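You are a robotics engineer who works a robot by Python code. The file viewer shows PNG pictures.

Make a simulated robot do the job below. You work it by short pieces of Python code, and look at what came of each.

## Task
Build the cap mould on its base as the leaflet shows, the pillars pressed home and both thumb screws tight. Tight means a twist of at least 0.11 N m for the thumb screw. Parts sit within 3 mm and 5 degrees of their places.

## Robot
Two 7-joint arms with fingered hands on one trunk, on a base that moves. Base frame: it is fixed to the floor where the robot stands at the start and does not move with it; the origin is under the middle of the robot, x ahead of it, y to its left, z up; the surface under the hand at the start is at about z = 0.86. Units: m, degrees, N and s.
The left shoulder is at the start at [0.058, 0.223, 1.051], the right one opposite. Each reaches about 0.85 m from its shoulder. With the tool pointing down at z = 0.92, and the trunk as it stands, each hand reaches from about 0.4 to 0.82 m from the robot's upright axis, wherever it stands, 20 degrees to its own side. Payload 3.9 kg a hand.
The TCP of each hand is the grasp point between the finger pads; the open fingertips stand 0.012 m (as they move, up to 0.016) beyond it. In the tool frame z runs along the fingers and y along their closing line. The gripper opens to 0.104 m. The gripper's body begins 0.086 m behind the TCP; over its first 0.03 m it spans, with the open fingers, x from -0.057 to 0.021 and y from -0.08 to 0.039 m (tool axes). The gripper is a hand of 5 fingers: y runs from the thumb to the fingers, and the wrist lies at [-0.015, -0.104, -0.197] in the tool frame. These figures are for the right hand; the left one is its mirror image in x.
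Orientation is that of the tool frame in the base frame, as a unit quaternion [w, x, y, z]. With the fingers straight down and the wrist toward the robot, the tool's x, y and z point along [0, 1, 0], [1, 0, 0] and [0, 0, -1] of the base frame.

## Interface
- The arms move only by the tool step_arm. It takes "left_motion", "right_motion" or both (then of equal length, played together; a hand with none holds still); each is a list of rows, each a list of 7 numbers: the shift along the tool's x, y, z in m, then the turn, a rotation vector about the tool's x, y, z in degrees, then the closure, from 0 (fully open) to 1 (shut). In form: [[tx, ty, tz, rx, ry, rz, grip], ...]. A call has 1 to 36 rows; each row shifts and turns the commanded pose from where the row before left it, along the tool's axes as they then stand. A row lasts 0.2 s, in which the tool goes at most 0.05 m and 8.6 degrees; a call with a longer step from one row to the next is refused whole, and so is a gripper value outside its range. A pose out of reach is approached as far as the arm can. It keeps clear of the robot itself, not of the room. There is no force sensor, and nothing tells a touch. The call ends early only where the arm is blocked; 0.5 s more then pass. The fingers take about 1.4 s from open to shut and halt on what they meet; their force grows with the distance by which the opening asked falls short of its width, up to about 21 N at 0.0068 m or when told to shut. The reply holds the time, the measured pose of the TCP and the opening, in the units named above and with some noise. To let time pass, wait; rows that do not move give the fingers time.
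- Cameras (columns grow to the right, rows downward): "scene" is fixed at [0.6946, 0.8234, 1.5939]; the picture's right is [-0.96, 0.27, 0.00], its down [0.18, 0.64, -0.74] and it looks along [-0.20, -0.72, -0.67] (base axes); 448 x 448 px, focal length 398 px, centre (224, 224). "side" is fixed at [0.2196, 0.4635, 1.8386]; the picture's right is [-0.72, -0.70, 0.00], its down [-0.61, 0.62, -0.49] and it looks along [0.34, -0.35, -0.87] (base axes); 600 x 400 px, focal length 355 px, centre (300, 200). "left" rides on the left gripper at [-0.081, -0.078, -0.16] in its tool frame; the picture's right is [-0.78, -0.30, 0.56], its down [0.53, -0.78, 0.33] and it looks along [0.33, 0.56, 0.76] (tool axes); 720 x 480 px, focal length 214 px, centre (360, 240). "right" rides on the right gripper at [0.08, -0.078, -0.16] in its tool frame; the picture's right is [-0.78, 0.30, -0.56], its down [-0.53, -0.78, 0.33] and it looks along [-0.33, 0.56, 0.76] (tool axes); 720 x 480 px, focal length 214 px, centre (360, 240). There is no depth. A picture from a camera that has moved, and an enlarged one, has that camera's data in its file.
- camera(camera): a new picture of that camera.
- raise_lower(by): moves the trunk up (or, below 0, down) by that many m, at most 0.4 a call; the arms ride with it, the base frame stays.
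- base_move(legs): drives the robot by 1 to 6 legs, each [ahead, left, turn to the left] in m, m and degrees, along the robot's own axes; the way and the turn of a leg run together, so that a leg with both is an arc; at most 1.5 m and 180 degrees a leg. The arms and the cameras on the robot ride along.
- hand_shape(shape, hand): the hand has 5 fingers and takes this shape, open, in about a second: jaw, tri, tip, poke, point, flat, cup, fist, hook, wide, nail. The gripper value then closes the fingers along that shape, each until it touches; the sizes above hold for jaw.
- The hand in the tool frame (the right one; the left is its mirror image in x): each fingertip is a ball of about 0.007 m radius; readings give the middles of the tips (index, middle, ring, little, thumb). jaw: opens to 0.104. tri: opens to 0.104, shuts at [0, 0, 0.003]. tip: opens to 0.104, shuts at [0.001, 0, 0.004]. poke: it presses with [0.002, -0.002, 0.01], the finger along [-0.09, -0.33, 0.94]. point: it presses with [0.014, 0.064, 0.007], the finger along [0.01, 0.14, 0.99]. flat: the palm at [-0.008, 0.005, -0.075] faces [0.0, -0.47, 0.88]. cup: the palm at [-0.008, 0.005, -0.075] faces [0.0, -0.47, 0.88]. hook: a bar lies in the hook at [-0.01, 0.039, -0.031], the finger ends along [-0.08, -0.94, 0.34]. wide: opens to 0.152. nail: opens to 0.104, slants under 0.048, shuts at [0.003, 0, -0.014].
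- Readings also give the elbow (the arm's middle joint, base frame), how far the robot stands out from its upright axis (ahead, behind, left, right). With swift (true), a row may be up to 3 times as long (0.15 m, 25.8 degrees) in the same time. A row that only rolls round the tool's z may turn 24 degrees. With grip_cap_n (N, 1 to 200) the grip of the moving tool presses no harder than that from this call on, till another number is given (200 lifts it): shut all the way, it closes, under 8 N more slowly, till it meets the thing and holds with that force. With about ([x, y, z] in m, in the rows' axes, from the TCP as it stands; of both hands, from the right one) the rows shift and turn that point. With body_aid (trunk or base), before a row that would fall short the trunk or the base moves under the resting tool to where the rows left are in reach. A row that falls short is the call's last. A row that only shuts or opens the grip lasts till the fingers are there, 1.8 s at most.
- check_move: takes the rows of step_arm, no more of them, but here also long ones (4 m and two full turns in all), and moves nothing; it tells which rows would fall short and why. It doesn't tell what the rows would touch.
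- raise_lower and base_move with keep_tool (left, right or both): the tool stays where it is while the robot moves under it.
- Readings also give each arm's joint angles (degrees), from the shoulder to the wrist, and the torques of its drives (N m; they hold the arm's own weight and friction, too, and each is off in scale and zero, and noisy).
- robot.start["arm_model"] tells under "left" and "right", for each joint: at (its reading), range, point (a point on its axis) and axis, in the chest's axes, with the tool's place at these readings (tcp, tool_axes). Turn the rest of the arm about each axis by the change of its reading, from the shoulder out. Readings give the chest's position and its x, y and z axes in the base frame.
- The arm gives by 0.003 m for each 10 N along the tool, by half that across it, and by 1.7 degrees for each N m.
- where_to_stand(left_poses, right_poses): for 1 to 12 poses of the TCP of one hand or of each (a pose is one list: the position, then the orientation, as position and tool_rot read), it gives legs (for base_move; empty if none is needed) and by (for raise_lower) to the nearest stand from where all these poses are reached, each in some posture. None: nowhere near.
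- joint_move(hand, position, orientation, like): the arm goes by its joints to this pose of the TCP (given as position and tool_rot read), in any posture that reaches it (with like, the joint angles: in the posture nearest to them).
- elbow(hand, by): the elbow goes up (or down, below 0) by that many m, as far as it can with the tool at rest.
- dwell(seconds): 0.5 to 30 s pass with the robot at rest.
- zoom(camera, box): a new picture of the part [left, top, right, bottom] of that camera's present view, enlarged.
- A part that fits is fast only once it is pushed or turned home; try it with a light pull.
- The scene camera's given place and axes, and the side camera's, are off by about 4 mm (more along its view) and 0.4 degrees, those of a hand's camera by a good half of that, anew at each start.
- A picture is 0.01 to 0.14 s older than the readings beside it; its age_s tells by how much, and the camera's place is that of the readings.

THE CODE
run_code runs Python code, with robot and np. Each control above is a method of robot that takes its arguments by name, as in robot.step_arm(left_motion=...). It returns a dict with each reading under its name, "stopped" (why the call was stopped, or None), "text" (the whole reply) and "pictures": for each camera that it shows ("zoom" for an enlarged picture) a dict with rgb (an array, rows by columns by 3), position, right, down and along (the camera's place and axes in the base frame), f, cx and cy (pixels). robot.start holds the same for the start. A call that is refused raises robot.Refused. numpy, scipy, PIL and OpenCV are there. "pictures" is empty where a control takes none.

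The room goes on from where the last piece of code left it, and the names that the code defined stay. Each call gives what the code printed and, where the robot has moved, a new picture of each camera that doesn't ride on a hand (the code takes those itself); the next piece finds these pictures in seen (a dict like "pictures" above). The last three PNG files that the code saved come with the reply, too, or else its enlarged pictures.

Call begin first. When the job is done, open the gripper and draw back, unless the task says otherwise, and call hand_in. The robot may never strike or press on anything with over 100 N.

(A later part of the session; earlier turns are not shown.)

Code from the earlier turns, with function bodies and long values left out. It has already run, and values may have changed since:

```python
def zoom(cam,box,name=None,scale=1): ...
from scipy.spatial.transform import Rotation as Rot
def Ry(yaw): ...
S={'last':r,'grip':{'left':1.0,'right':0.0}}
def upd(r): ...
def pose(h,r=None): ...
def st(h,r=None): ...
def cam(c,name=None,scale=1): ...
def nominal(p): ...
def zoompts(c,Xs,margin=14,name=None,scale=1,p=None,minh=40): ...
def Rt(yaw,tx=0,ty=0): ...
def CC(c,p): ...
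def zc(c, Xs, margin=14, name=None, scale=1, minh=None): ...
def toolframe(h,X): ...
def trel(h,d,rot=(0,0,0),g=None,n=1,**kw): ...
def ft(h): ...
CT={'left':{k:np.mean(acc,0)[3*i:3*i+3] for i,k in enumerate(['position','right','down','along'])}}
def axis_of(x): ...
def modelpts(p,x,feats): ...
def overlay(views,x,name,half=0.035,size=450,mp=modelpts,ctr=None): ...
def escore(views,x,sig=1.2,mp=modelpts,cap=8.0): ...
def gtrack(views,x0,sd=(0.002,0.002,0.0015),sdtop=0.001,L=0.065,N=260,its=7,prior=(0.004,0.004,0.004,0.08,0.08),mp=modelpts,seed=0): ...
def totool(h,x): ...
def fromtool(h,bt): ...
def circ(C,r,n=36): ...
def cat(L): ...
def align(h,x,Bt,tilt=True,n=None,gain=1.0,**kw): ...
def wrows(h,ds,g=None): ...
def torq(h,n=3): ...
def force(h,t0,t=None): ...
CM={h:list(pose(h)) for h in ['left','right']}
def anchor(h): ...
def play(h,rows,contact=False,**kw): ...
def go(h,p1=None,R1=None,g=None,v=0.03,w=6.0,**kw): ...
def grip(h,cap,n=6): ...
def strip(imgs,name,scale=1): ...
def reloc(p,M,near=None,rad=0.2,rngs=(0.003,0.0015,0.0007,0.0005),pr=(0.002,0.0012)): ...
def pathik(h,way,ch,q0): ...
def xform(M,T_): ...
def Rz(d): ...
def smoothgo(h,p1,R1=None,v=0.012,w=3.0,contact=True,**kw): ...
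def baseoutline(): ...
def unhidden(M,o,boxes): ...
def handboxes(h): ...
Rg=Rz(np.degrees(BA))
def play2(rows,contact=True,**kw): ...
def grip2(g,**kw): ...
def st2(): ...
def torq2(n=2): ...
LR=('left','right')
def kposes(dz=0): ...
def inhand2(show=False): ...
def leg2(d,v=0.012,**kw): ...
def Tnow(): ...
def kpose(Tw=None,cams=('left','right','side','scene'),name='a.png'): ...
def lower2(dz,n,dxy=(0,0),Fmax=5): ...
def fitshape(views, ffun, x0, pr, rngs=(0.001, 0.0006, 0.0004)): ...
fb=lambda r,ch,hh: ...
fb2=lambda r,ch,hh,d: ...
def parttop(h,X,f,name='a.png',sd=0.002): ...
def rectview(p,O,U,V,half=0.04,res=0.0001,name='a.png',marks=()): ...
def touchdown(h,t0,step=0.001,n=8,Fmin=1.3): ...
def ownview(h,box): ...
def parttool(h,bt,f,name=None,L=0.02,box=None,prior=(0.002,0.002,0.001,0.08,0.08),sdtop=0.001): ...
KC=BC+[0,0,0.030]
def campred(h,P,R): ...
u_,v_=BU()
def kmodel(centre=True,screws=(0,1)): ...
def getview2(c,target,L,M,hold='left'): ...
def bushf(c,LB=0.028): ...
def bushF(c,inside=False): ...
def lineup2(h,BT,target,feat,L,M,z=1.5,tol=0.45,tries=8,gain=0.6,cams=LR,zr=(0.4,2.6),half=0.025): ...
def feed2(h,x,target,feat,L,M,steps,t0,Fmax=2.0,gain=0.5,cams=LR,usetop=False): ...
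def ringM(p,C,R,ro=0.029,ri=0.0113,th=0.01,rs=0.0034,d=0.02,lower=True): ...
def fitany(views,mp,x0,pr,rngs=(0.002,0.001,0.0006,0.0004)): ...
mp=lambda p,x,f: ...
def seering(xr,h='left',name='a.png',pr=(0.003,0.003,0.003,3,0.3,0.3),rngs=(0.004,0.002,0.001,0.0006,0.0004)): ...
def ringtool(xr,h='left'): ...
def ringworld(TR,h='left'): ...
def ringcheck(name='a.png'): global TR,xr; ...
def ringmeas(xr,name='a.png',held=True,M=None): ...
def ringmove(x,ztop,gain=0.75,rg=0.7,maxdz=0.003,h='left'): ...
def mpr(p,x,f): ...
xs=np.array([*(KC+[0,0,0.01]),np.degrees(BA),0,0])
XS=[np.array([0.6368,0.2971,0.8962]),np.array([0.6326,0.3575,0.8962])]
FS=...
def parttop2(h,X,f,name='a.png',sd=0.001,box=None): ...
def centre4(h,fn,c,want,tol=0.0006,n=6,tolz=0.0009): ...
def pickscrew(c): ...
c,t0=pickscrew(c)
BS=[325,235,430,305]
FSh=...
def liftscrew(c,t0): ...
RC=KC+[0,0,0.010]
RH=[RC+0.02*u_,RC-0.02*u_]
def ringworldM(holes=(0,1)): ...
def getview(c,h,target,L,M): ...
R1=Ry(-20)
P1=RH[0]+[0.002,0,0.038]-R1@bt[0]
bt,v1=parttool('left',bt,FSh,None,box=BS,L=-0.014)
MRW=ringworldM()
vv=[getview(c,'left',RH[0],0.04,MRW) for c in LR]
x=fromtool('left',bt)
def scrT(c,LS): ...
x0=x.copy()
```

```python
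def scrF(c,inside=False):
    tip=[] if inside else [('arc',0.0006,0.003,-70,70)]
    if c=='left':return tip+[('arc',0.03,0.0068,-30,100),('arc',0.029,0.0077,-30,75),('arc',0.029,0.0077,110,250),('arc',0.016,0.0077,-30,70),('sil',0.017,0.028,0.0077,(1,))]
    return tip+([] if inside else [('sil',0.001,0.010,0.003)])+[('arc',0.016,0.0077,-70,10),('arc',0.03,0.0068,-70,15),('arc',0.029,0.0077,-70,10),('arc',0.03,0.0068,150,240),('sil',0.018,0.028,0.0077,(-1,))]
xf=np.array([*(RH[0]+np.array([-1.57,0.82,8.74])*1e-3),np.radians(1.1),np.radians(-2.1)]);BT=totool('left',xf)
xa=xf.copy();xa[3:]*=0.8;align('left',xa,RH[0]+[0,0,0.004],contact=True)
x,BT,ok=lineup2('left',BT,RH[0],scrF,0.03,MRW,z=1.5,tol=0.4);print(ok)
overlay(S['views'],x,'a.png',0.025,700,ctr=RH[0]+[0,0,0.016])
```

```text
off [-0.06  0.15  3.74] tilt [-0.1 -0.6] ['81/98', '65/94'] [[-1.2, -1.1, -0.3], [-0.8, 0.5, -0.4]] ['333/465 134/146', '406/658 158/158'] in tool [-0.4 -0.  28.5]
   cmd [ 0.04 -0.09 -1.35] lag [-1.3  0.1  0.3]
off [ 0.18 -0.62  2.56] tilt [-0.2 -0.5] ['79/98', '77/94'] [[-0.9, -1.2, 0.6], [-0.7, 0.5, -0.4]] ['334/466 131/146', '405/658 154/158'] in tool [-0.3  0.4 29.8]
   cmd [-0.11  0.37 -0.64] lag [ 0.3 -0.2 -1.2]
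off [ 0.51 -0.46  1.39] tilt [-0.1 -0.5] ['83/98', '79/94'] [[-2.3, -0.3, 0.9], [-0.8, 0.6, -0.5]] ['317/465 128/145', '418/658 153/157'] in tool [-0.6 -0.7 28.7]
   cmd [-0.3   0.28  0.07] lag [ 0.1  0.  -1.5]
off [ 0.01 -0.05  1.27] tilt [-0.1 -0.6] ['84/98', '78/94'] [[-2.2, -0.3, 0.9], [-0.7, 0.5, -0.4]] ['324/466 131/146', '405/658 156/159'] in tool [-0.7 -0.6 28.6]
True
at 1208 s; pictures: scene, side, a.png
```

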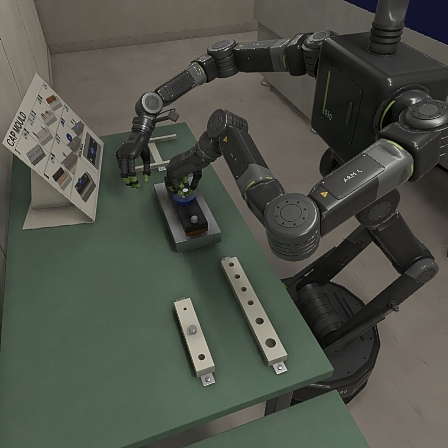

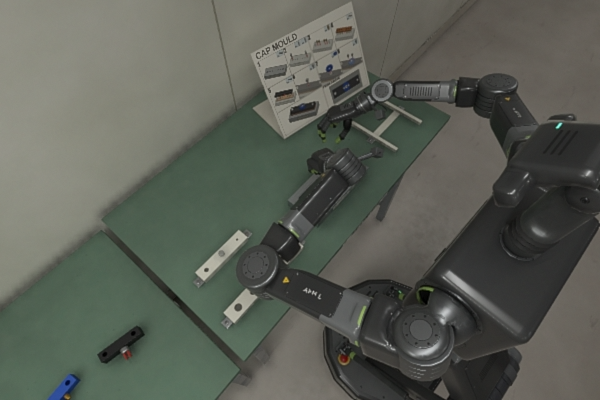

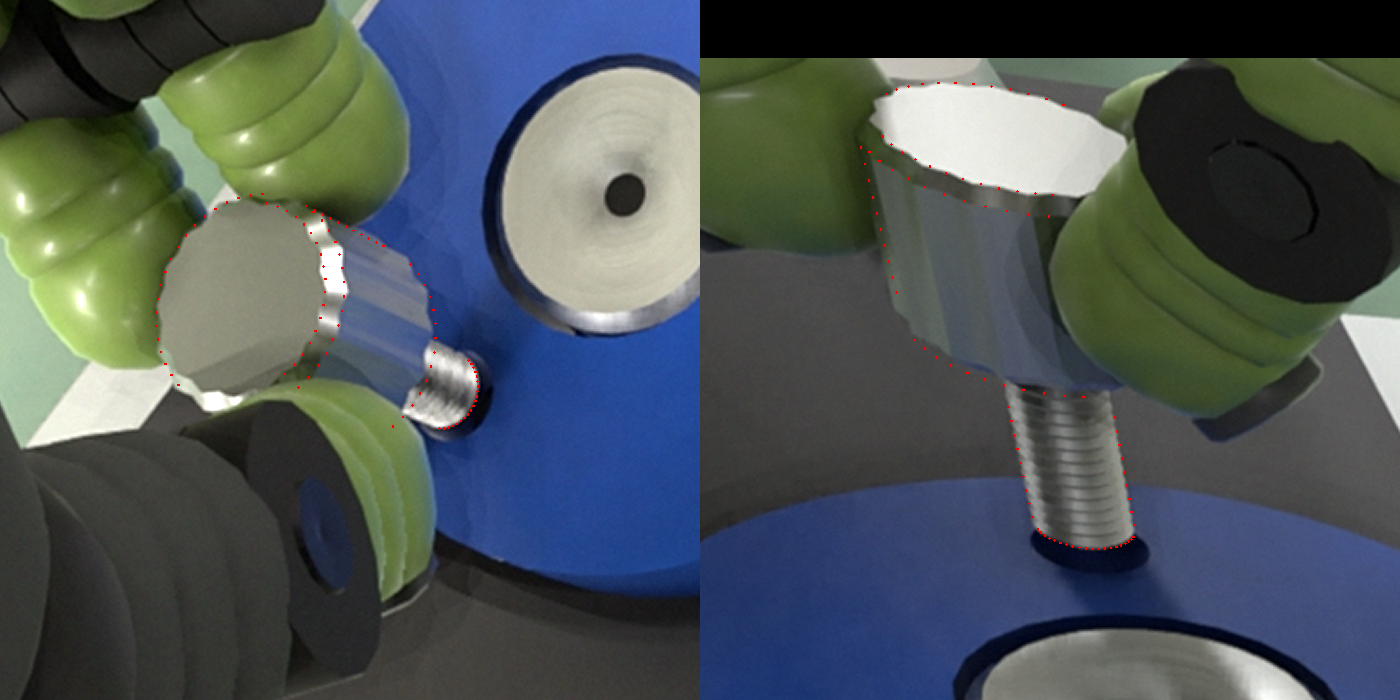

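```python
t0=torq('left',2)
x,BT=feed2('left',x,RH[0],scrF,0.03,MRW,[0.001,0.001,0.001,0.0015,0.002,0.002,0.002,0.0015,0.001,0.001,0.001,0.001],t0,Fmax=1.3,gain=0.4)
```

```text
off [-0.08  0.09  1.18] tilt [-0.1 -0.6] ['82/98', '78/94'] [[-1.9, -0.8, -0.7], [-0.8, 0.5, -0.5]] ['321/456 129/139', '409/658 153/159'] in tool [ 0.3 -0.1 28.7]
    F [-0.  -0.  -0.1] gap 0.0085
off [ 0.28  0.31 -0.06] tilt [-0.1 -0.5] ['81/98', '79/94'] [[-2.2, -0.3, 0.6], [-0.8, 0.5, -0.5]] ['324/466 132/146', '402/658 156/159'] in tool [-0.2 -0.9 30. ]
    F [ 0.   0.1 -0.1] gap 0.0085
off [ 0.62  0.1  -1.46] tilt [-1.4 -0.3] ['60/78', '45/56'] [[-0.8, 0.3, 0.7], [-0.8, 0.5, -0.5]] ['317/459 126/141', '416/658 152/159'] in tool [ 0.4  1.4 29.4]
    F [-0.2 -0.1  0.1] gap 0.0085
off [ 0.2   0.49 -2.61] tilt [-1.8 -0.1] ['59/78', '48/56'] [[-2.7, -0.9, 1.1], [-0.7, 0.6, -0.5]] ['303/451 124/136', '412/658 152/157'] in tool [ 0.4  0.6 29.1]
    F [-0.2  0.2 -0.1] gap 0.0085
off [ 0.77  0.35 -4.19] tilt [-1.8 -0.3] ['59/78', '44/56'] [[-1.0, -0.1, 0.4], [-0.7, 0.5, -0.5]] ['316/456 124/137', '410/658 149/159'] in tool [ 0.3 -0.4 29.5]
    F [-0.2 -0.   0.1] gap 0.0085
off [ 0.03  0.05 -6.62] tilt [-1.6 -0.4] ['63/78', '48/56'] [[-1.2, -1.2, 0.8], [-0.6, 0.5, -0.4]] ['329/449 118/134', '405/658 150/159'] in tool [-0.5  1.1 29.2]
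    F [-0.5 -0.1  0.4] gap 0.0085
off [ 0.47  0.28 -8.23] tilt [-1.3 -0.4] ['59/78', '48/56'] [[-2.3, -0.2, 0.4], [-0.6, 0.5, -0.5]] ['321/447 121/133', '400/658 142/159'] in tool [-0.2  0.4 29.2]
    F [-0.2  0.2  0.1] gap 0.0085
off [  0.88   0.1  -10.7 ] tilt [-1.4 -0.6] ['58/78', '46/56'] [[-1.2, -0.5, -0.9], [-0.6, 0.4, -0.4]] ['308/437 109/124', '400/658 143/158'] in tool [ 0.7  0.7 29.1]
    F [-0.4  0.2  0.2] gap 0.0085
off [  0.43  -0.01 -10.8 ] tilt [-1.  -0.3] ['59/78', '46/56'] [[-1.7, -0.1, 0.1], [-0.6, 0.5, -0.4]] ['309/437 108/124', '399/658 141/158'] in tool [ 0.4  0.8 29.1]
    F [-0.9  1.2 -0.1] gap 0.0086
off [  0.77  -0.35 -12.24] tilt [-1.3 -0.3] ['61/78', '48/56'] [[-1.8, -0.6, 0.2], [-0.5, 0.5, -0.4]] ['311/445 108/130', '386/658 136/158'] in tool [-1.1  0.4 30.2]
    F [-1.8  1.5 -0.5] gap 0.008
off [  0.74  -0.36 -12.23] tilt [-1.3 -0.4] ['62/78', '49/56'] [[-1.9, -0.6, 0.2], [-0.6, 0.5, -0.4]] ['305/442 104/128', '405/658 139/159'] in tool [-0.7  0.1 29.7]
    F [-0.8 -0.7 -2.4] gap 0.0081
at 1221 s; pictures: scene, side, a.png
```

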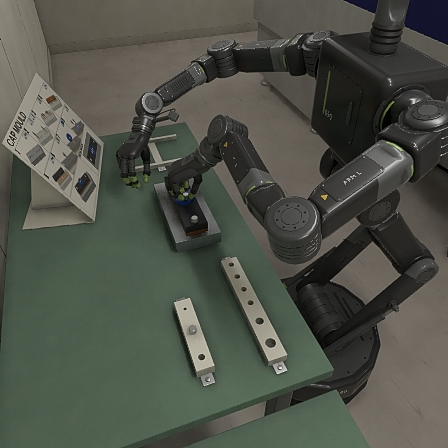

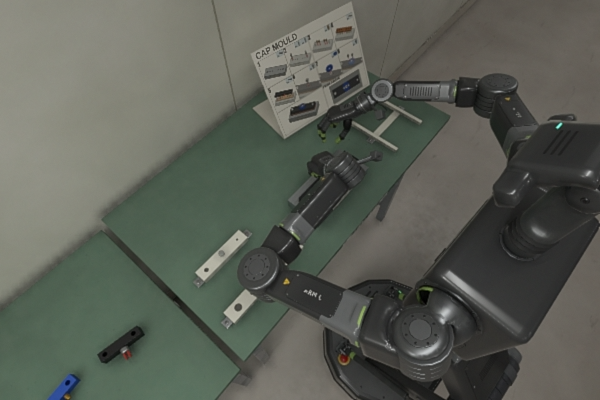

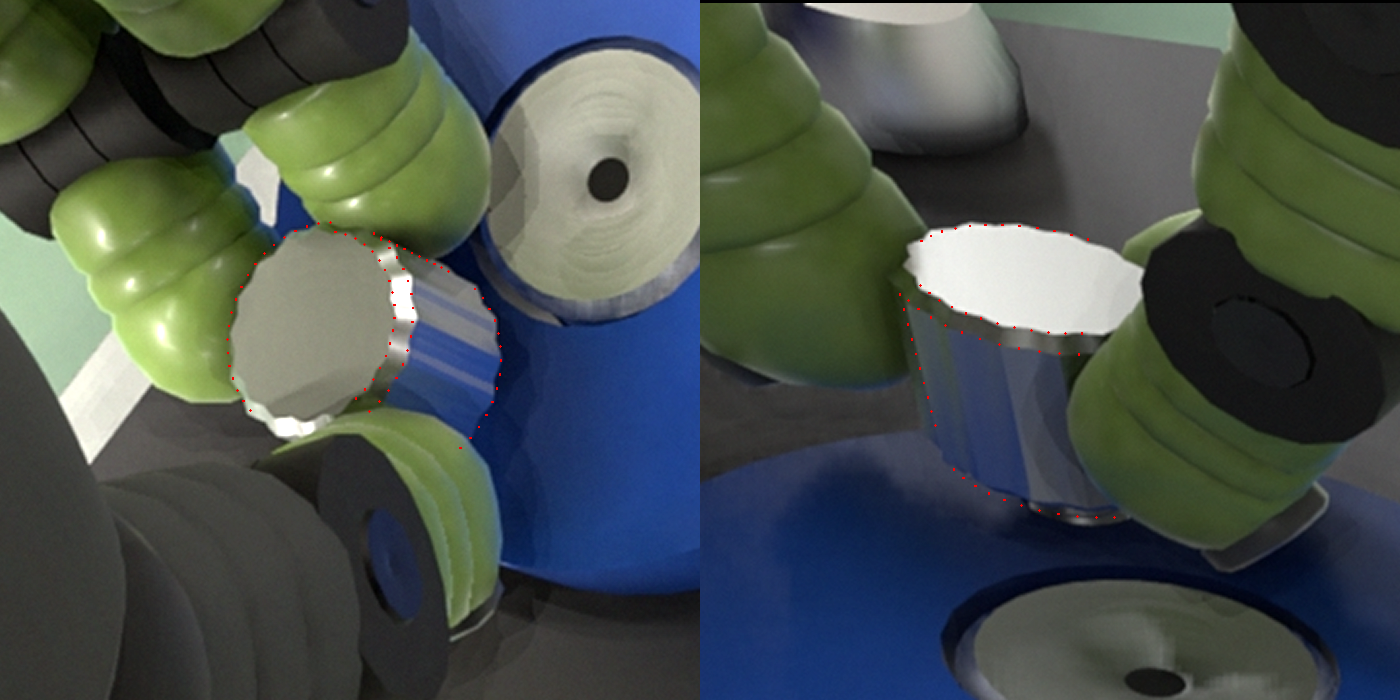

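```python
print(S['last']['left joints allow a turn about the tool\'s z of'] if 'left joints allow a turn about the tool\'s z of' in S['last'] else S['last']['text'])
p,R=pose('left');ch=(np.array(S['last']['chest position']),np.array(S['last']['chest axes']).T);q0=np.array(S['last']['left_joint angles'])
for o,y in zip(pathik('left',[(p,y) for y in range(-20,-200,-20)],ch,q0),range(-20,-200,-20)):print(y,o)
for o,y in zip(pathik('left',[(p,y) for y in range(-20,100,20)],ch,q0),range(-20,100,20)):print(y,o)
r=robot.check_move(left_motion=[[0,0,0,0,0,15,1]]*10);print(r['text'])
r=robot.check_move(left_motion=[[0,0,0,0,0,-15,1]]*5);print(r['text'])
```

```text
clock: 1221.4
left_position: [0.5683, -0.0055, 0.9532]
left_tool_rot: [0.017, 0.818, 0.575, -0.002]
left_finger_gap: 0.0081
left_shape: tri
left_fingertips: [[-0.0089, 0.0121, 0.004], [0.0091, 0.0103, 0.0044], [0.0251, -0.0049, -0.0608], [0.0365, -0.007, -0.0671], [0.0004, -0.0124, 0.0033]]
left_joint angles: [71.3, 18.4, -80.1, 108.0, 38.4, -81.9, 66.8]
left_joint torques: [14.58, -1.18, 5.9, 1.97, -0.33, 0.37, -0.05]
left_elbow: [0.4308, 0.3497, 1.1068]
right_position: [0.6755, -0.1516, 0.9146]
right_tool_rot: [-0.066, 0.378, 0.909, 0.161]
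right_finger_gap: 0.0306
right_shape: tri
right_fingertips: [[0.0091, 0.0228, 0.0041], [-0.0087, 0.0229, 0.0051], [-0.0251, -0.0067, -0.0557], [-0.0359, -0.0073, -0.0612], [-0.0001, -0.0227, 0.0023]]
right_joint angles: [71.6, 51.2, -85.0, 80.1, 119.7, -35.3, -34.5]
right_joint torques: [15.48, -0.52, 7.79, 1.3, 0.44, 0.91, -0.3]
right_elbow: [0.3444, -0.4235, 1.1402]
trunk travel left (down, up): [-0.327, 0.064]
robot x, y, heading: [0.119, 0.041, 0.3]
stands out: [0.616, 0.351, 0.367, 0.534]
chest position: [0.0949, 0.0379, 1.2102]
chest axes: [[0.9998, 0.004, -0.0189], [-0.004, 1.0, 0.0012], [0.0189, -0.0011, 0.9998]]
-20 (array([ 74.,  18., -82., 107.,  41., -82.,  67.]), np.float64(0.0), np.float64(33.5))
-40 (array([ 76.,  23., -83., 105.,  51., -67.,  45.]), np.float64(0.0), np.float64(38.7))
-60 (array([ 77.,  25., -83., 100.,  67., -57.,  17.]), np.float64(0.0), np.float64(43.6))
-80 (array([ 77.,  23., -82.,  93.,  87., -56., -15.]), np.float64(0.0), np.float64(46.4))
-100 (array([ 77.,  19., -80.,  82., 101., -65., -44.]), np.float64(0.0), np.float64(42.3))
-120 (array([ 78.,  13., -79.,  71., 109., -77., -67.]), np.float64(0.0), np.float64(36.3))
-140 (array([ 81.,   6., -83.,  59., 115., -89., -89.]), np.float64(0.0), np.float64(26.1))
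-160 (array([  85.,   -2.,  -90.,   47.,  120.,  -99., -110.]), np.float64(0.0), np.float64(15.8))
-180 (array([  88.,  -10., -100.,   36.,  124., -107., -132.]), np.float64(0.0), np.float64(7.6))
-20 (array([ 74.,  18., -82., 107.,  41., -82.,  67.]), np.float64(0.0), np.float64(33.5))
0 (array([ 77.,  12., -86., 104.,  40., -93.,  88.]), np.float64(0.0), np.float64(21.7))
20 (array([  85.,    6.,  -94.,   98.,   49., -100.,  111.]), np.float64(0.0), np.float64(15.1))
40 (array([  94.,   -1., -104.,   90.,   65., -101.,  131.]), np.float64(0.0), np.float64(14.4))
60 (array([  99.,   -8., -111.,   79.,   81., -101.,  145.]), np.float64(0.0), np.float64(14.3))
80 (array([ 101.,  -14., -116.,   67.,   96., -102.,  156.]), np.float64(0.0), np.float64(9.0))
every row is in reach
left fingertips at the last pose, as now bent (base frame): [[0.553, 0.001, 0.947], [0.559, -0.017, 0.948], [0.575, -0.028, 1.013], [0.579, -0.039, 1.02], [0.579, -0.004, 0.949]]
every row is in reach
left fingertips at the last pose, as now bent (base frame): [[0.581, -0.001, 0.948], [0.565, 0.007, 0.947], [0.543, 0.006, 1.012], [0.532, 0.012, 1.018], [0.56, -0.016, 0.949]]
at 1221 s; pictures: scene, side
```

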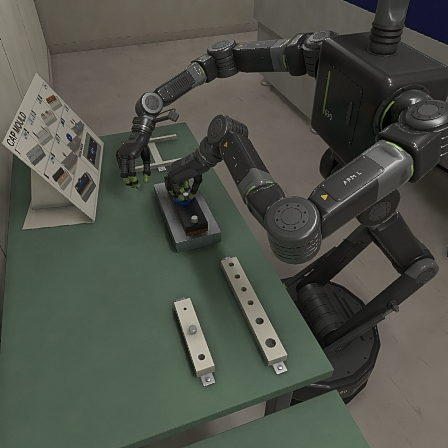

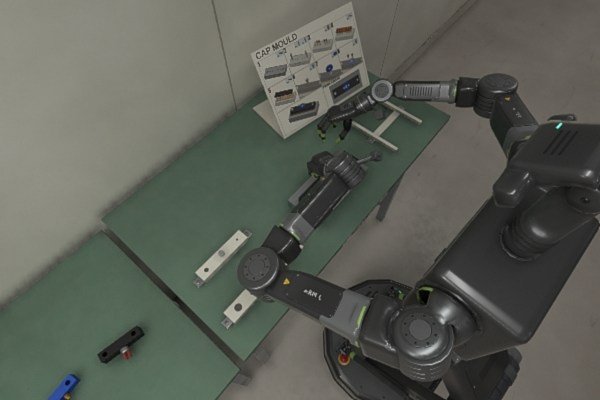

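```python
def turnrows(h,c,dyaw,dz=0.0,w=7.0,g=None,start=None):
    p0,R0_=start or CM[h];n=max(2,int(np.ceil(abs(dyaw)/w*1.2)));t=np.linspace(0,1,n+1)
    s=0.6*t+0.4*(3*t**2-2*t**3);rows=[];p,R=p0,R0_;g=S['grip'][h] if g is None else g
    for k in s[1:]:
        Q=Rz(dyaw*k);p1=c+Q@(p0-c)+[0,0,dz*k];R1=Q@R0_
        rows.append([float(a) for a in [*(R.T@(p1-p)),*np.degrees(Rot.from_matrix(R.T@R1).as_rotvec()),g]]);p,R=p1,R1
    return rows
def cmyaw(h): return np.degrees(np.arctan2(CM[h][1][1,1],CM[h][1][0,1]))
PIV=np.array([0.0003,0.0015,0.0])
def stroke(h,dyaw,dz=None,w=7.0):
    c=CM[h][0]+CM[h][1]@PIV;dz=dyaw/360*0.001 if dz is None else dz
    return play(h,turnrows(h,c,dyaw,dz,w),contact=True)
def headF(c): return [('arc',0,0.0068,0,353),('arc',-0.001,0.0077,-70,70),('arc',-0.014,0.0077,-70,70)]
def headz(i,name=None,c='right',z0=None,f=None,v=None):
    v=v or getview(c,'left',RH[i],0.02,MRW);f=f or headF(c)
    mp=lambda p,x,f:modelpts(p,np.array([RH[i][0]+x[0],RH[i][1]+x[1],x[2],0,0]),f)
    zs=RH[i][2]+0.014+np.arange(-0.0005,0.0046,0.00005);sc=[escore([(v,f)],np.array([0,0,z]),1.2,mp) for z in zs];z=zs[int(np.argmax(sc))]
    if name:overlay([(v,f)],np.array([0,0,z]),name,0.025,600,mp=mp,ctr=RH[i]+[0,0,0.008])
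    return round((z-RH[i][2]-0.014)*1e3,2),round(max(sc),1),v
print(headz(0)[:2],cmyaw('left'))
for k in range(2):
    stroke('left',-55);st2();ft('left');print(headz(0,'a.png' if k==0 else 'b.png')[:2])
zoom('left',BS,'c.png')
```

```text
(np.float64(3.4), np.float64(46.0)) -19.903951323376116
left [ 0.5687 -0.0046  0.9523] lag [0.4 0.1 0.3] [-0.2  0.1 -0.5] gap 0.0084 q [75, 24, -80, 95, 82, -56, -8]
right [ 0.6756 -0.1517  0.9145] lag [ 0.5 -1.7 -0.3] [ 0.  -0.  -0.2] gap 0.0306 q [72, 51, -85, 80, 120, -35, -35]
chest [0.0957, 0.0373, 1.2123] t 1223.9
gap 0.0084 [[-8.9, 12.1, 4.0], [9.1, 10.3, 4.4], [-0.6, -10.8, 3.1]] t 1223.9
(np.float64(3.7), np.float64(17.2))
left [ 0.5695 -0.006   0.9532] lag [-0.2 -1.3  1.3] [-0.8  0.3 -0.3] gap 0.0084 q [76, 8, -75, 62, 109, -87, -78]
right [ 0.6758 -0.1517  0.9143] lag [ 0.7 -1.7 -0.5] [ 0.  -0.  -0.2] gap 0.0306 q [71, 51, -85, 80, 120, -35, -35]
chest [0.0963, 0.0371, 1.2137] t 1226.4
gap 0.0084 [[-8.7, 12.2, 2.4], [9.1, 10.3, 4.4], [0.6, -11.3, 2.0]] t 1226.4
(np.float64(3.15), np.float64(28.2))
at 1226 s; pictures: scene, side, a.png, b.png, c.png
```

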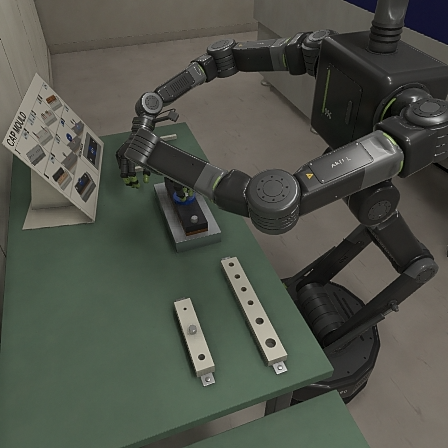

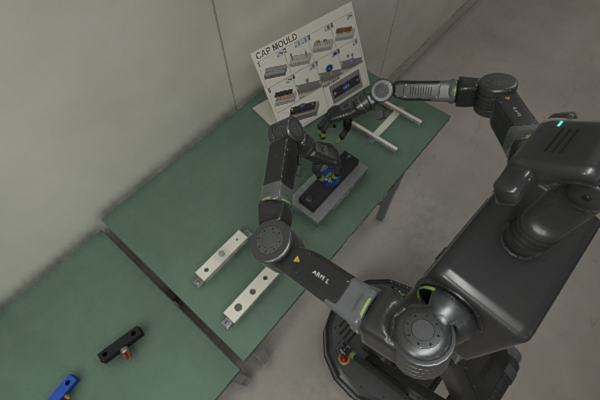

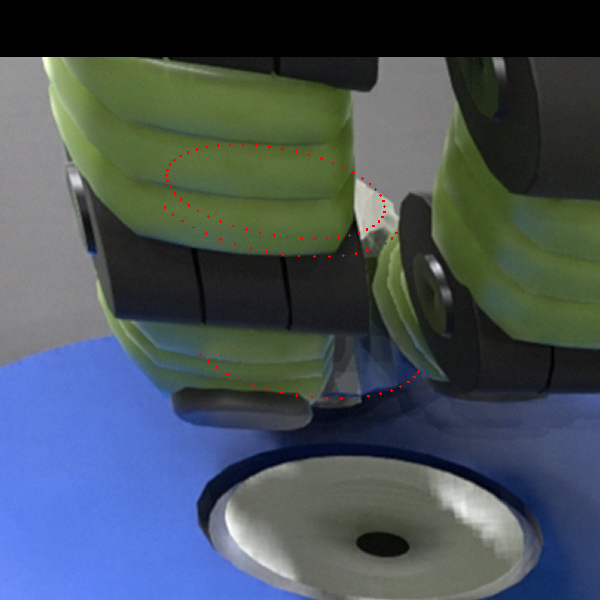

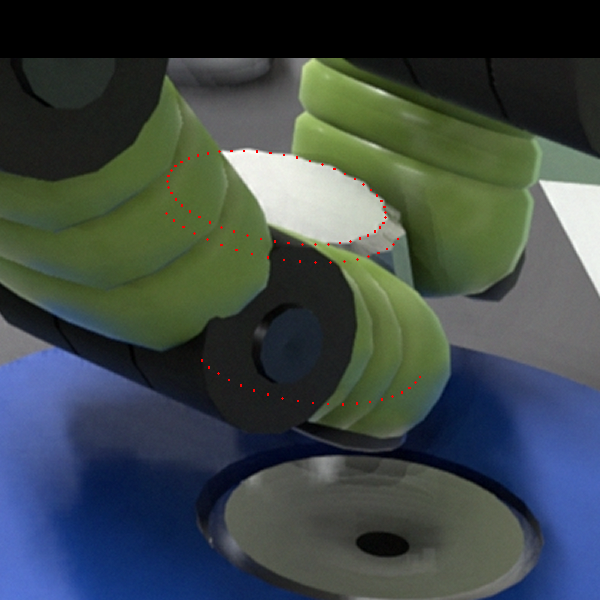

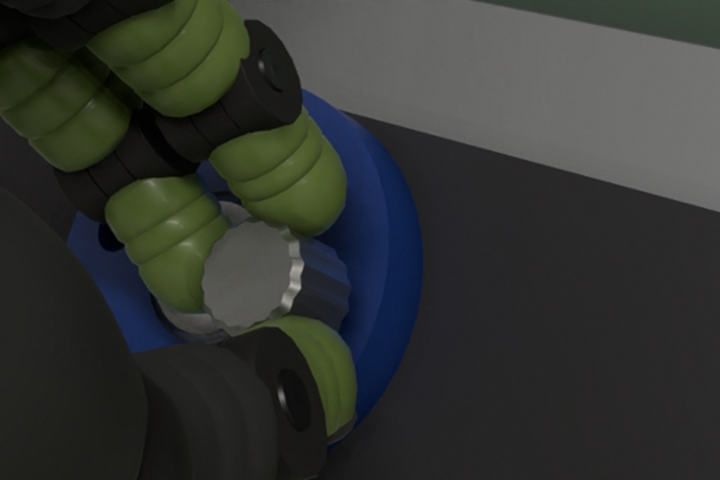

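```python
def headtool(i,gap,name=None):
    # head top in the left tool frame, camera fixed on the ring first
    v=getview('left','left',RH[i],0.02,MRW);c=CT['left'];Rc=np.stack([c['right'],c['down'],c['along']],1);Rw=np.stack([v['right'],v['down'],v['along']],1)
    R=Rw@Rc.T;p=v['position']-R@np.array(c['position']);X=RH[i]+[0,0,0.014+gap*1e-3]
    e=R.T@(X-p);return e,R,v
def back(i,yaw,gap,g=0.80,want=(0.0003,0.0018,0.0003),fix=True):
    trel('left',[0,0,0],g=g,contact=True)
    stroke('left',yaw-cmyaw('left'),dz=0,w=10)
    hz=headz(i,'a.png');gap=hz[0]
    for k in range(3):
        e,R,v=headtool(i,gap);d=R@(e-np.array(want))
        print('  gap',hz[:2],'head in tool',(e*1e3).round(1),v['q'])
        if np.linalg.norm(d)<0.001 or not fix:break
        play('left',wrows('left',[np.clip(0.7*d,-0.002,0.002)]),contact=True)
    return gap
def close(cap):
    trel('left',[0,0,0],g=1.0,grip_cap_n=cap,contact=True);upd(robot.dwell(seconds=0.7));return S['last']['left_finger_gap']
gap=3.15;LOG=[]
for k in range(2):
    gap=back(0,5,gap);g=close(5);ft('left')
    for j in range(3):
        stroke('left',-47);LOG.append((0,gap,round(cmyaw('left')),torq('left',2),np.array(S['last']['left_joint angles'])))
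    st2();ft('left')
gap=back(0,5,gap)
```

```text
gap (np.float64(3.1), np.float64(58.9)) head in tool [ 0.2  2.4 -0.5] 263/400 112/121
  gap (np.float64(3.1), np.float64(58.9)) head in tool [0.9 2.5 0.1] 264/397 112/121
gap 0.0053 [[-8.6, 9.7, 4.2], [8.7, 9.9, 3.6], [-0.4, -11.7, 3.0]] t 1234.1
left [ 0.5712 -0.0074  0.9522] lag [ 0.9 -2.6  0.1] [-0.3  0.2 -0.1] gap 0.0044 q [77, 6, -77, 58, 111, -90, -85]
right [ 0.6756 -0.1518  0.9144] lag [ 0.5 -1.8 -0.4] [ 0.  -0.  -0.2] gap 0.0306 q [71, 51, -85, 80, 120, -35, -35]
chest [0.0948, 0.037, 1.2136] t 1244.1
gap 0.0044 [[-8.5, 9.9, 4.2], [8.7, 9.7, 4.3], [-0.1, -11.7, 2.7]] t 1244.1
  gap (np.float64(2.75), np.float64(56.4)) head in tool [1.3 2.6 0.5] 279/400 112/121
  gap (np.float64(2.75), np.float64(56.4)) head in tool [1.3 2.1 0.4] 273/400 112/121
  gap (np.float64(2.75), np.float64(56.4)) head in tool [0.  1.2 0.2] 273/397 113/121
gap 0.005 [[-10.7, 8.5, 5.3], [8.8, 6.9, 3.0], [-0.2, -14.1, 3.1]] t 1252.3
left [ 0.5697 -0.0083  0.9514] lag [-1.2 -5.  -0.1] [-0.5  0.2 -0.1] gap 0.0068 q [78, 6, -78, 58, 112, -90, -85]
right [ 0.6754 -0.152   0.9145] lag [ 0.3 -2.  -0.3] [ 0.  -0.  -0.2] gap 0.0306 q [71, 51, -85, 80, 120, -35, -34]
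chest [0.0946, 0.0356, 1.2118] t 1261.5
gap 0.0068 [[-10.0, 10.4, 4.7], [9.0, 8.4, 3.3], [-0.2, -13.6, 1.5]] t 1261.5
  gap (np.float64(2.35), np.float64(55.6)) head in tool [0.8 0.6 1.2] 268/399 112/121
  gap (np.float64(2.35), np.float64(55.6)) head in tool [0.7 2.2 0. ] 269/404 113/125
at 1268 s; pictures: scene, side, a.png
```

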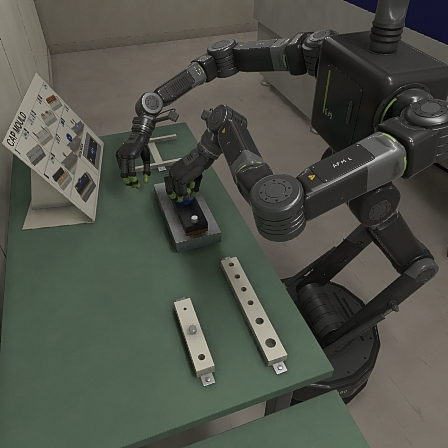

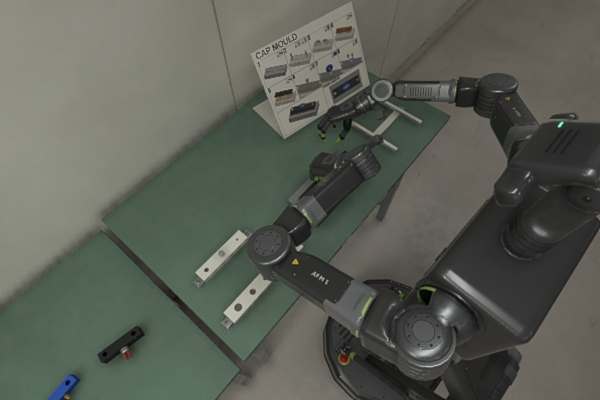

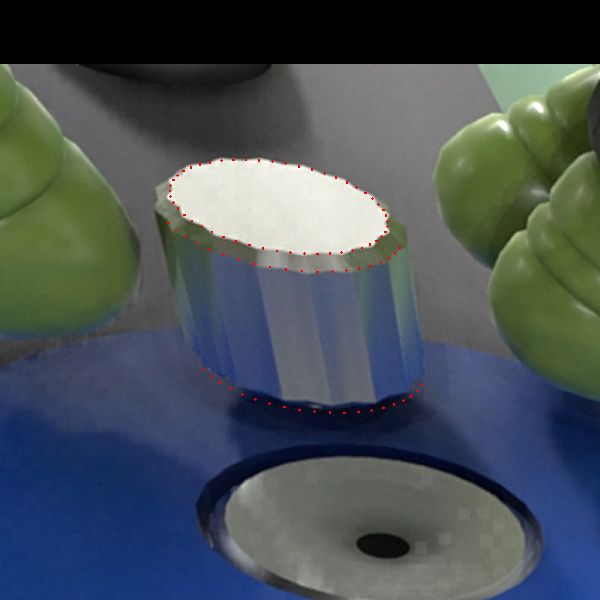

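```python
WANT=np.array([0.0003,0.0012,0.0003])
def mapstroke(i,gap,yaws):
    tab=[]
    for y in yaws:
        if abs(y-cmyaw('left'))>1:stroke('left',y-cmyaw('left'),dz=0)
        e,R,v=headtool(i,gap);d=R@(e-WANT);X=RH[i]+[0,0,0.014+gap*1e-3]
        off=CM['left'][0]+d-(X-CM['left'][1]@WANT);tab.append([y,*off])
        print(y,'head in tool',(e*1e3).round(1),'needed offset',(off*1e3).round(1),'lag',((pose('left')[0]-CM['left'][0])*1e3).round(1),v['q'],'tilt',np.degrees(R[:2,2]).round(1))
    return np.array(tab)
tab=mapstroke(0,gap,[5,-20,-45,-70,-95,-115,-136])
tab2=mapstroke(0,gap,[-95,-45,5])
```

```text
5 head in tool [ 0.7  2.2 -0. ] needed offset [ 1.9  3.  -1.3] lag [-0.7 -1.8  1.4] 275/404 113/125 tilt [ 1.6 -1.4]
-20 head in tool [ 0.1  2.6 -0.4] needed offset [ 2.2  2.  -0.8] lag [-0.4 -2.   0.3] 309/406 106/119 tilt [ 0.9 -1.8]
-45 head in tool [0.  2.4 0.4] needed offset [ 1.7  1.7 -1.6] lag [ 1.2 -2.4  0.8] 355/434 94/118 tilt [ 0.2 -1.9]
-70 head in tool [0.2 4.  0.5] needed offset [ 2.   0.1 -1.7] lag [ 0.9 -1.2  0.5] 300/429 74/104 tilt [-0.8 -2. ]
-95 head in tool [ 0.5  3.8 -0. ] needed offset [ 1.2  0.3 -1.2] lag [ 1.1 -2.6  0.5] 259/341 36/49 tilt [-1.5 -1.8]
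-115 head in tool [0.7 4.1 0.7] needed offset [ 0.5  0.  -1.9] lag [ 0.4 -3.   1.1] 219/290 22/29 tilt [-2.2 -1.1]
-136 head in tool [1.7 4.4 0.1] needed offset [ 0.1 -0.5 -1.3] lag [ 0.3 -0.9  0.6] 161/257 12/19 tilt [-2.5 -0.4]
-95 head in tool [-0.5  4.5  0.7] needed offset [ 0.1 -0.4 -1.9] lag [ 2.6 -1.9  0.9] 267/348 36/57 tilt [-1.8 -1.8]
-45 head in tool [0.  3.1 0.6] needed offset [ 2.2  1.2 -1.8] lag [-0.1 -2.1  1. ] 357/424 92/110 tilt [ 0.3 -2.1]
5 head in tool [0.2 1.8 0. ] needed offset [ 1.6  2.4 -1.3] lag [ 0.7 -1.2  0.5] 265/403 115/124 tilt [ 1.8 -1.3]
at 1283 s; pictures: scene, side, 2465_zoom.png, 2468_zoom.png, 2469_zoom.png
```

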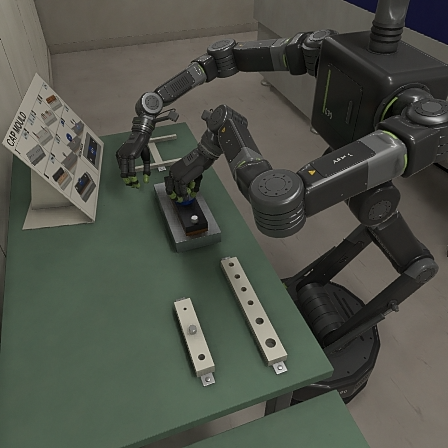

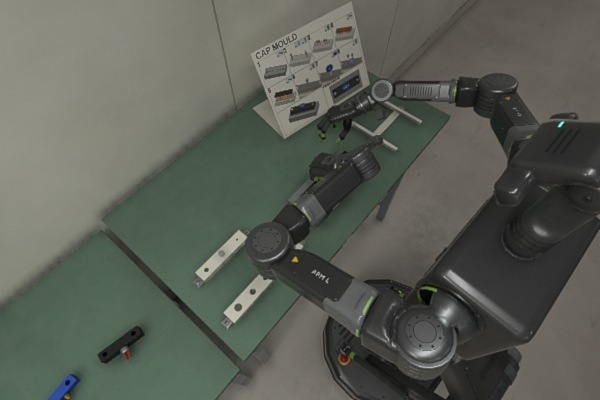

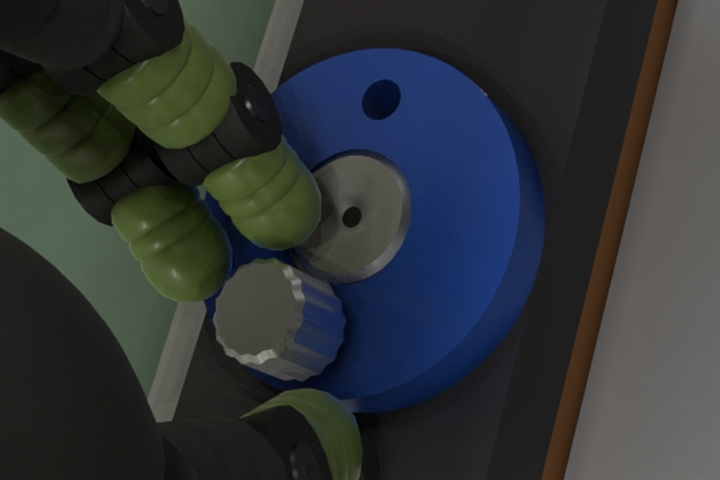

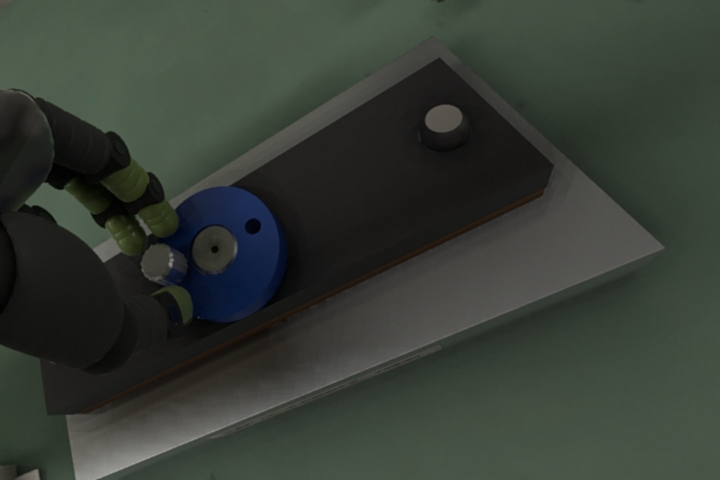

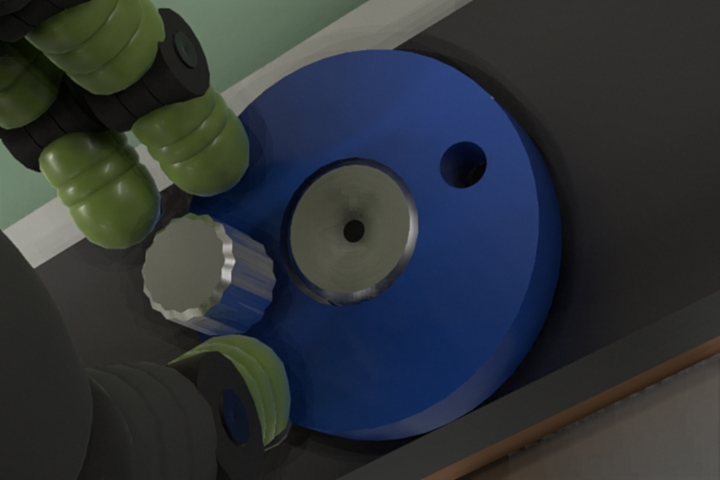

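```python
def fitoff(*tabs):
    A=np.vstack(tabs);return [np.polyfit(A[:,0],A[:,k],2 if k<3 else 0) for k in(1,2,3)]
OFF={0:fitoff(tab,tab,tab2)}
def spose(i,gap,yaw,dz=0):
    R=Ry(yaw);return RH[i]+[0,0,0.014+gap*1e-3+dz]-R@WANT+np.array([np.polyval(c,yaw) for c in OFF[i]]),R
def sturn(i,gap,yaw1,dgap=0,w=7.0,dz=0,**kw):
    y0=cmyaw('left');n=max(2,int(np.ceil(abs(yaw1-y0)/w*1.2)));t=np.linspace(0,1,n+1);s=0.6*t+0.4*(3*t**2-2*t**3);rows=[];p,R=CM['left']
    e0=p-spose(i,gap,y0,dz)[0]
    for k in s[1:]:
        p1,R1=spose(i,gap+dgap*k,y0+(yaw1-y0)*k,dz);p1=p1+e0*(1-k)
        rows.append([float(a) for a in [*(R.T@(p1-p)),*np.degrees(Rot.from_matrix(R.T@R1).as_rotvec()),S['grip']['left']]]);p,R=p1,R1
    return play('left',rows,contact=True,**kw)
def cycle(i,gap,y0=5,y1=-136,cap=5,parts=3,zf=None):
    e,R,v=headtool(i,gap);print('  head in tool',(e*1e3).round(1),end=' ')
    close(cap);ys=np.linspace(y0,y1,parts+1)
    for a,b in zip(ys[:-1],ys[1:]):
        sturn(i,gap,b,dgap=(b-a)/360);gap+=(b-a)/360;LOG.append((i,gap,round(b),torq('left',2),np.array(S['last']['left_joint angles']),cap))
    print('lag',((pose('left')[0]-CM['left'][0])*1e3).round(1),end=' ');ft('left')
    trel('left',[0,0,0],g=0.80,contact=True);sturn(i,gap,y0,w=8)
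    hz=(zf or headz)(i,'a.png');print('gap',hz[:2]);return hz[0]
go('left',*spose(0,gap,5),v=0.001,w=0.5,contact=True)
for k in range(4):gap=cycle(0,gap)
```

```text
head in tool [0.1 0.7 0.2] lag [ 0.3 -2.4  0.8] gap 0.0044 [[-9.0, 9.1, 4.7], [8.4, 8.1, 4.6], [0.5, -14.2, 3.7]] t 1295.2
gap (np.float64(1.95), np.float64(54.9))
  head in tool [-0.5  1.4  0.6] lag [ 0.6 -1.2  1.5] gap 0.0041 [[-10.0, 9.0, 4.9], [8.5, 8.0, 4.2], [0.3, -13.6, 2.8]] t 1313.1
gap (np.float64(1.55), np.float64(56.2))
  head in tool [-0.4  1.4  0.8] lag [-0.3 -3.5  1.3] gap 0.0085 [[-8.6, 9.5, 3.7], [8.1, 7.8, 3.8], [0.7, -13.9, 3.1]] t 1331.0
gap (np.float64(1.15), np.float64(57.4))
  head in tool [0.1 1.7 1.4] lag [ 0.  -3.5  1.3] gap 0.0058 [[-8.8, 9.6, 4.2], [8.6, 8.1, 4.3], [1.1, -13.5, 3.1]] t 1348.7
gap (np.float64(0.7), np.float64(56.3))
at 1355 s; pictures: scene, side, a.png
```

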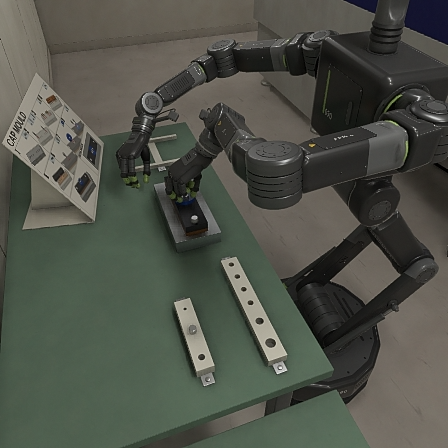

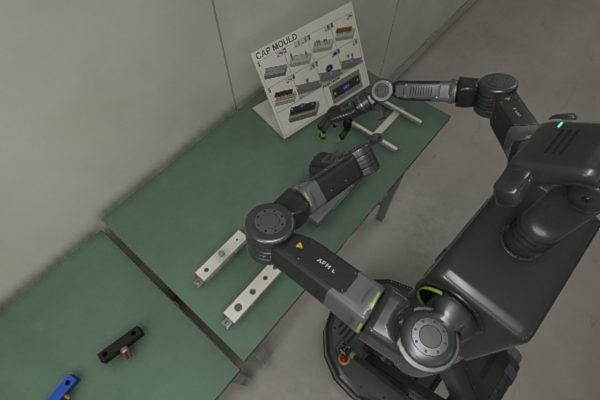

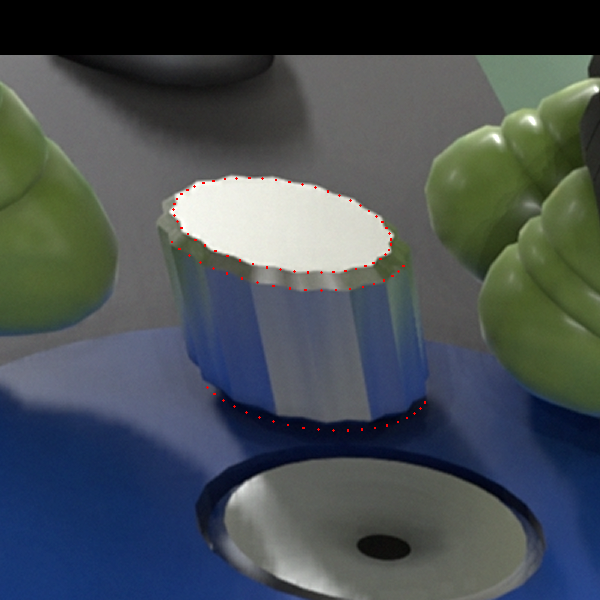

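```python
gap=cycle(0,gap,y1=-90,parts=2);gap0=gap;st2()
smoothgo('left',CM['left'][0]+[0,0,0.035],v=0.01);anchor('left')
def mpr(p,x,f):
    R=Rot.from_rotvec(np.radians([x[4],x[5],0])).as_matrix()@Rz(x[3]);a=R[:,2]
    P=xform(cat([circ(np.zeros(3),0.029,72),circ(np.zeros(3),0.01125,36),circ(np.array([0,-0.02,0]),0.0035,30)]),(x[:3],R))
    return cat([P,modelpts(p,np.array([*x[:3],a[0]/a[2],a[1]/a[2]]),[('arc',-0.01,0.029,-60,60)])])
xw=ringmeas(xs,held=False)
for i,g_,y,t,q,*c in LOG:print(i,round(g_,2),y,t.round(2),q.round(0))
```

```text
head in tool [0.2 1.2 1.9] lag [ 1.  -2.3  3.3] gap 0.005 [[-9.3, 9.7, 5.4], [9.3, 7.9, 3.6], [1.2, -12.9, 2.8]] t 1363.3
gap (np.float64(0.45), np.float64(59.1))
left [ 0.5678 -0.0055  0.9514] lag [-0.9 -1.2  2.3] [-0.3  0.1  0. ] gap 0.021 q [90, 10, -102, 103, 50, -85, 104]
right [ 0.6755 -0.1517  0.9144] lag [ 0.4 -1.7 -0.4] [ 0.  -0.  -0.2] gap 0.0306 q [70, 51, -85, 79, 120, -35, -36]
chest [0.0938, 0.0381, 1.2191] t 1368.3
ring off [ 0.1   1.01 10.25] yaw -0.01 tilt [0.2 0.2] ['134/152', '145/148'] [([-0.7, 0.2, 1.9], '253/298 75/91'), ([-0.4, 1.0, 0.1], '372/468 91/102')]
0 3.1 -42 [16.49  0.36  7.79  1.28 -0.8   0.57 -0.09] [ 74.  24. -82. 106.  51. -64.  44.]
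0 3.1 -89 [16.73  0.16  6.62  2.28  0.68  0.07  0.01] [ 75.  22. -79.  88.  94. -60. -30.]
0 3.1 -136 [18.43  0.9   5.18  1.84  0.65 -0.91  0.11] [ 77.   6. -77.  58. 111. -90. -85.]
0 2.75 -42 [15.18 -0.18  6.46  2.33  0.18  0.18 -0.11] [ 77.  24. -85. 106.  52. -62.  45.]
0 2.75 -89 [16.7   1.01  6.31  1.94  0.55 -0.36  0.  ] [ 77.  22. -82.  88.  96. -58. -30.]
0 2.75 -136 [19.66  2.36  5.18  0.63 -0.15 -0.74 -0.01] [ 78.   6. -78.  58. 112. -90. -85.]
0 2.22 -42 [15.64  0.6   6.92  1.61 -0.16  0.23 -0.09] [ 82.  23. -90. 105.  54. -61.  48.]
0 2.09 -89 [17.14  0.58  6.9   1.54  0.46  0.18 -0.  ] [ 80.  22. -86.  88.  96. -56. -29.]
0 1.96 -136 [17.81  0.16  5.03  1.71  0.72 -0.78  0.11] [ 79.   7. -81.  61. 113. -87. -85.]
0 1.82 -42 [15.32 -0.94  7.07  2.08  0.15  0.8   0.02] [ 84.  23. -94. 105.  56. -58.  49.]
0 1.69 -89 [16.73 -0.48  6.94  2.04  0.82  0.16  0.06] [ 82.  22. -88.  88.  99. -54. -30.]
0 1.56 -136 [17.88 -0.64  5.36  1.67  0.95 -0.6   0.08] [ 81.   7. -84.  61. 116. -85. -85.]
0 1.42 -42 [16.02  0.78  6.94  0.68 -0.42  0.27 -0.08] [ 86.  23. -96. 105.  56. -56.  51.]
0 1.29 -89 [17.52 -0.56  7.64  1.63  0.8   0.41  0.05] [ 84.  22. -92.  88. 102. -52. -29.]
0 1.16 -136 [18.7  -0.3   6.12  1.4   1.   -0.52  0.08] [ 82.   8. -86.  62. 118. -84. -85.]
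0 1.02 -42 [15.88  0.41  7.2   0.64 -0.4   0.53 -0.02] [  90.   22. -100.  105.   57.  -54.   53.]
0 0.89 -89 [16.58 -1.35  7.17  2.06  0.98  0.45  0.08] [ 85.  22. -93.  88. 103. -50. -30.]
0 0.76 -136 [18.7  -0.92  6.09  1.76  1.27 -0.61  0.11] [ 82.   7. -87.  61. 118. -84. -86.]
0 0.57 -42 [16.13  0.18  7.38  1.31 -0.04  0.52 -0.03] [  92.   22. -103.  105.   57.  -51.   54.]
0 0.44 -90 [17.52  0.45  7.34  1.88  0.96 -0.07  0.11] [ 87.  22. -96.  88. 105. -49. -32.]
at 1370 s; pictures: scene, side, a.png
```

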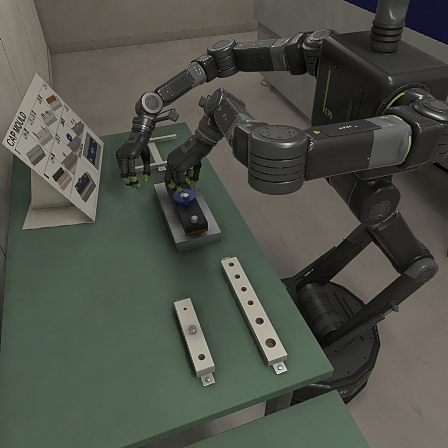

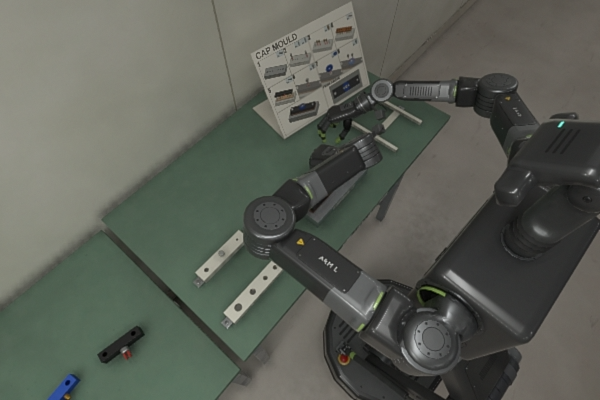

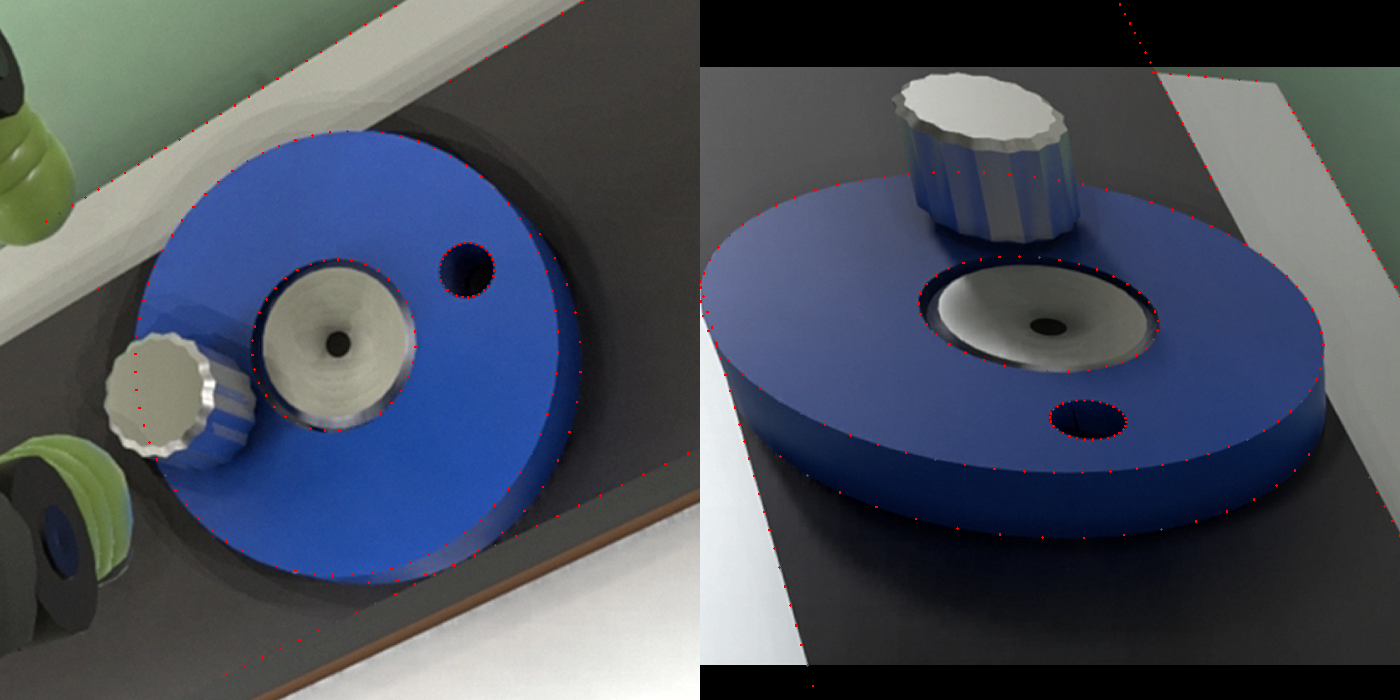

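```python
go('left',[0.59,0.10,0.99],-20,g=0.72,v=0.025);upd(robot.elbow(hand='left',by=-0.07));anchor('left')
go('left',XS[1]+[0.001,0.001,0.08],-25,v=0.025);go('left',XS[1]+[0.001,0.001,0.025],-25,v=0.012);st('left')
c=parttop('left',XS[1]+[0,0,0.0013],FS)
c,t0=pickscrew(c)
```

```text
left p [0.6339 0.3585 0.9222] yaw -24.8 z [ 0.002  0.001 -1.   ] gap 0.0276 q [69.6, 65.1, -79.4, 96.6, 74.9, -45.6, 8.6] t 1377.1
top [0.6339 0.3585 0.8975] ['90/109'] tool [-0.1  0.  24.7]
top [0.6344 0.3591 0.8975] ['90/109'] tool [1.5 0.8 3.5]
top [0.634  0.3585 0.8975] ['88/109'] tool [0.8 1.4 1.9]
top [0.6335 0.358  0.8975] ['90/109'] tool [0.1 0.6 1.4]
True
[0.633  0.358  0.8979] lag [-0.6 -1.5  1.1] [ 0.2 -0.3 -0.3]
[0.634  0.3586 0.8969] lag [ 0.4 -0.9  1.1] [ 0.2 -0.2 -0.2]
[0.634  0.3586 0.8969] lag [ 0.4 -0.9  2.1] [ 0.1 -0.1 -0.2]
[0.6327 0.3573 0.8956] lag [-0.9 -2.2  1.8] [-0.5 -0.4 -2.3]
top [0.6336 0.3572 0.8975] ['93/109'] tool [ 0.5  1.3 -1.8]
at 1388 s; pictures: scene, side, a.png
```

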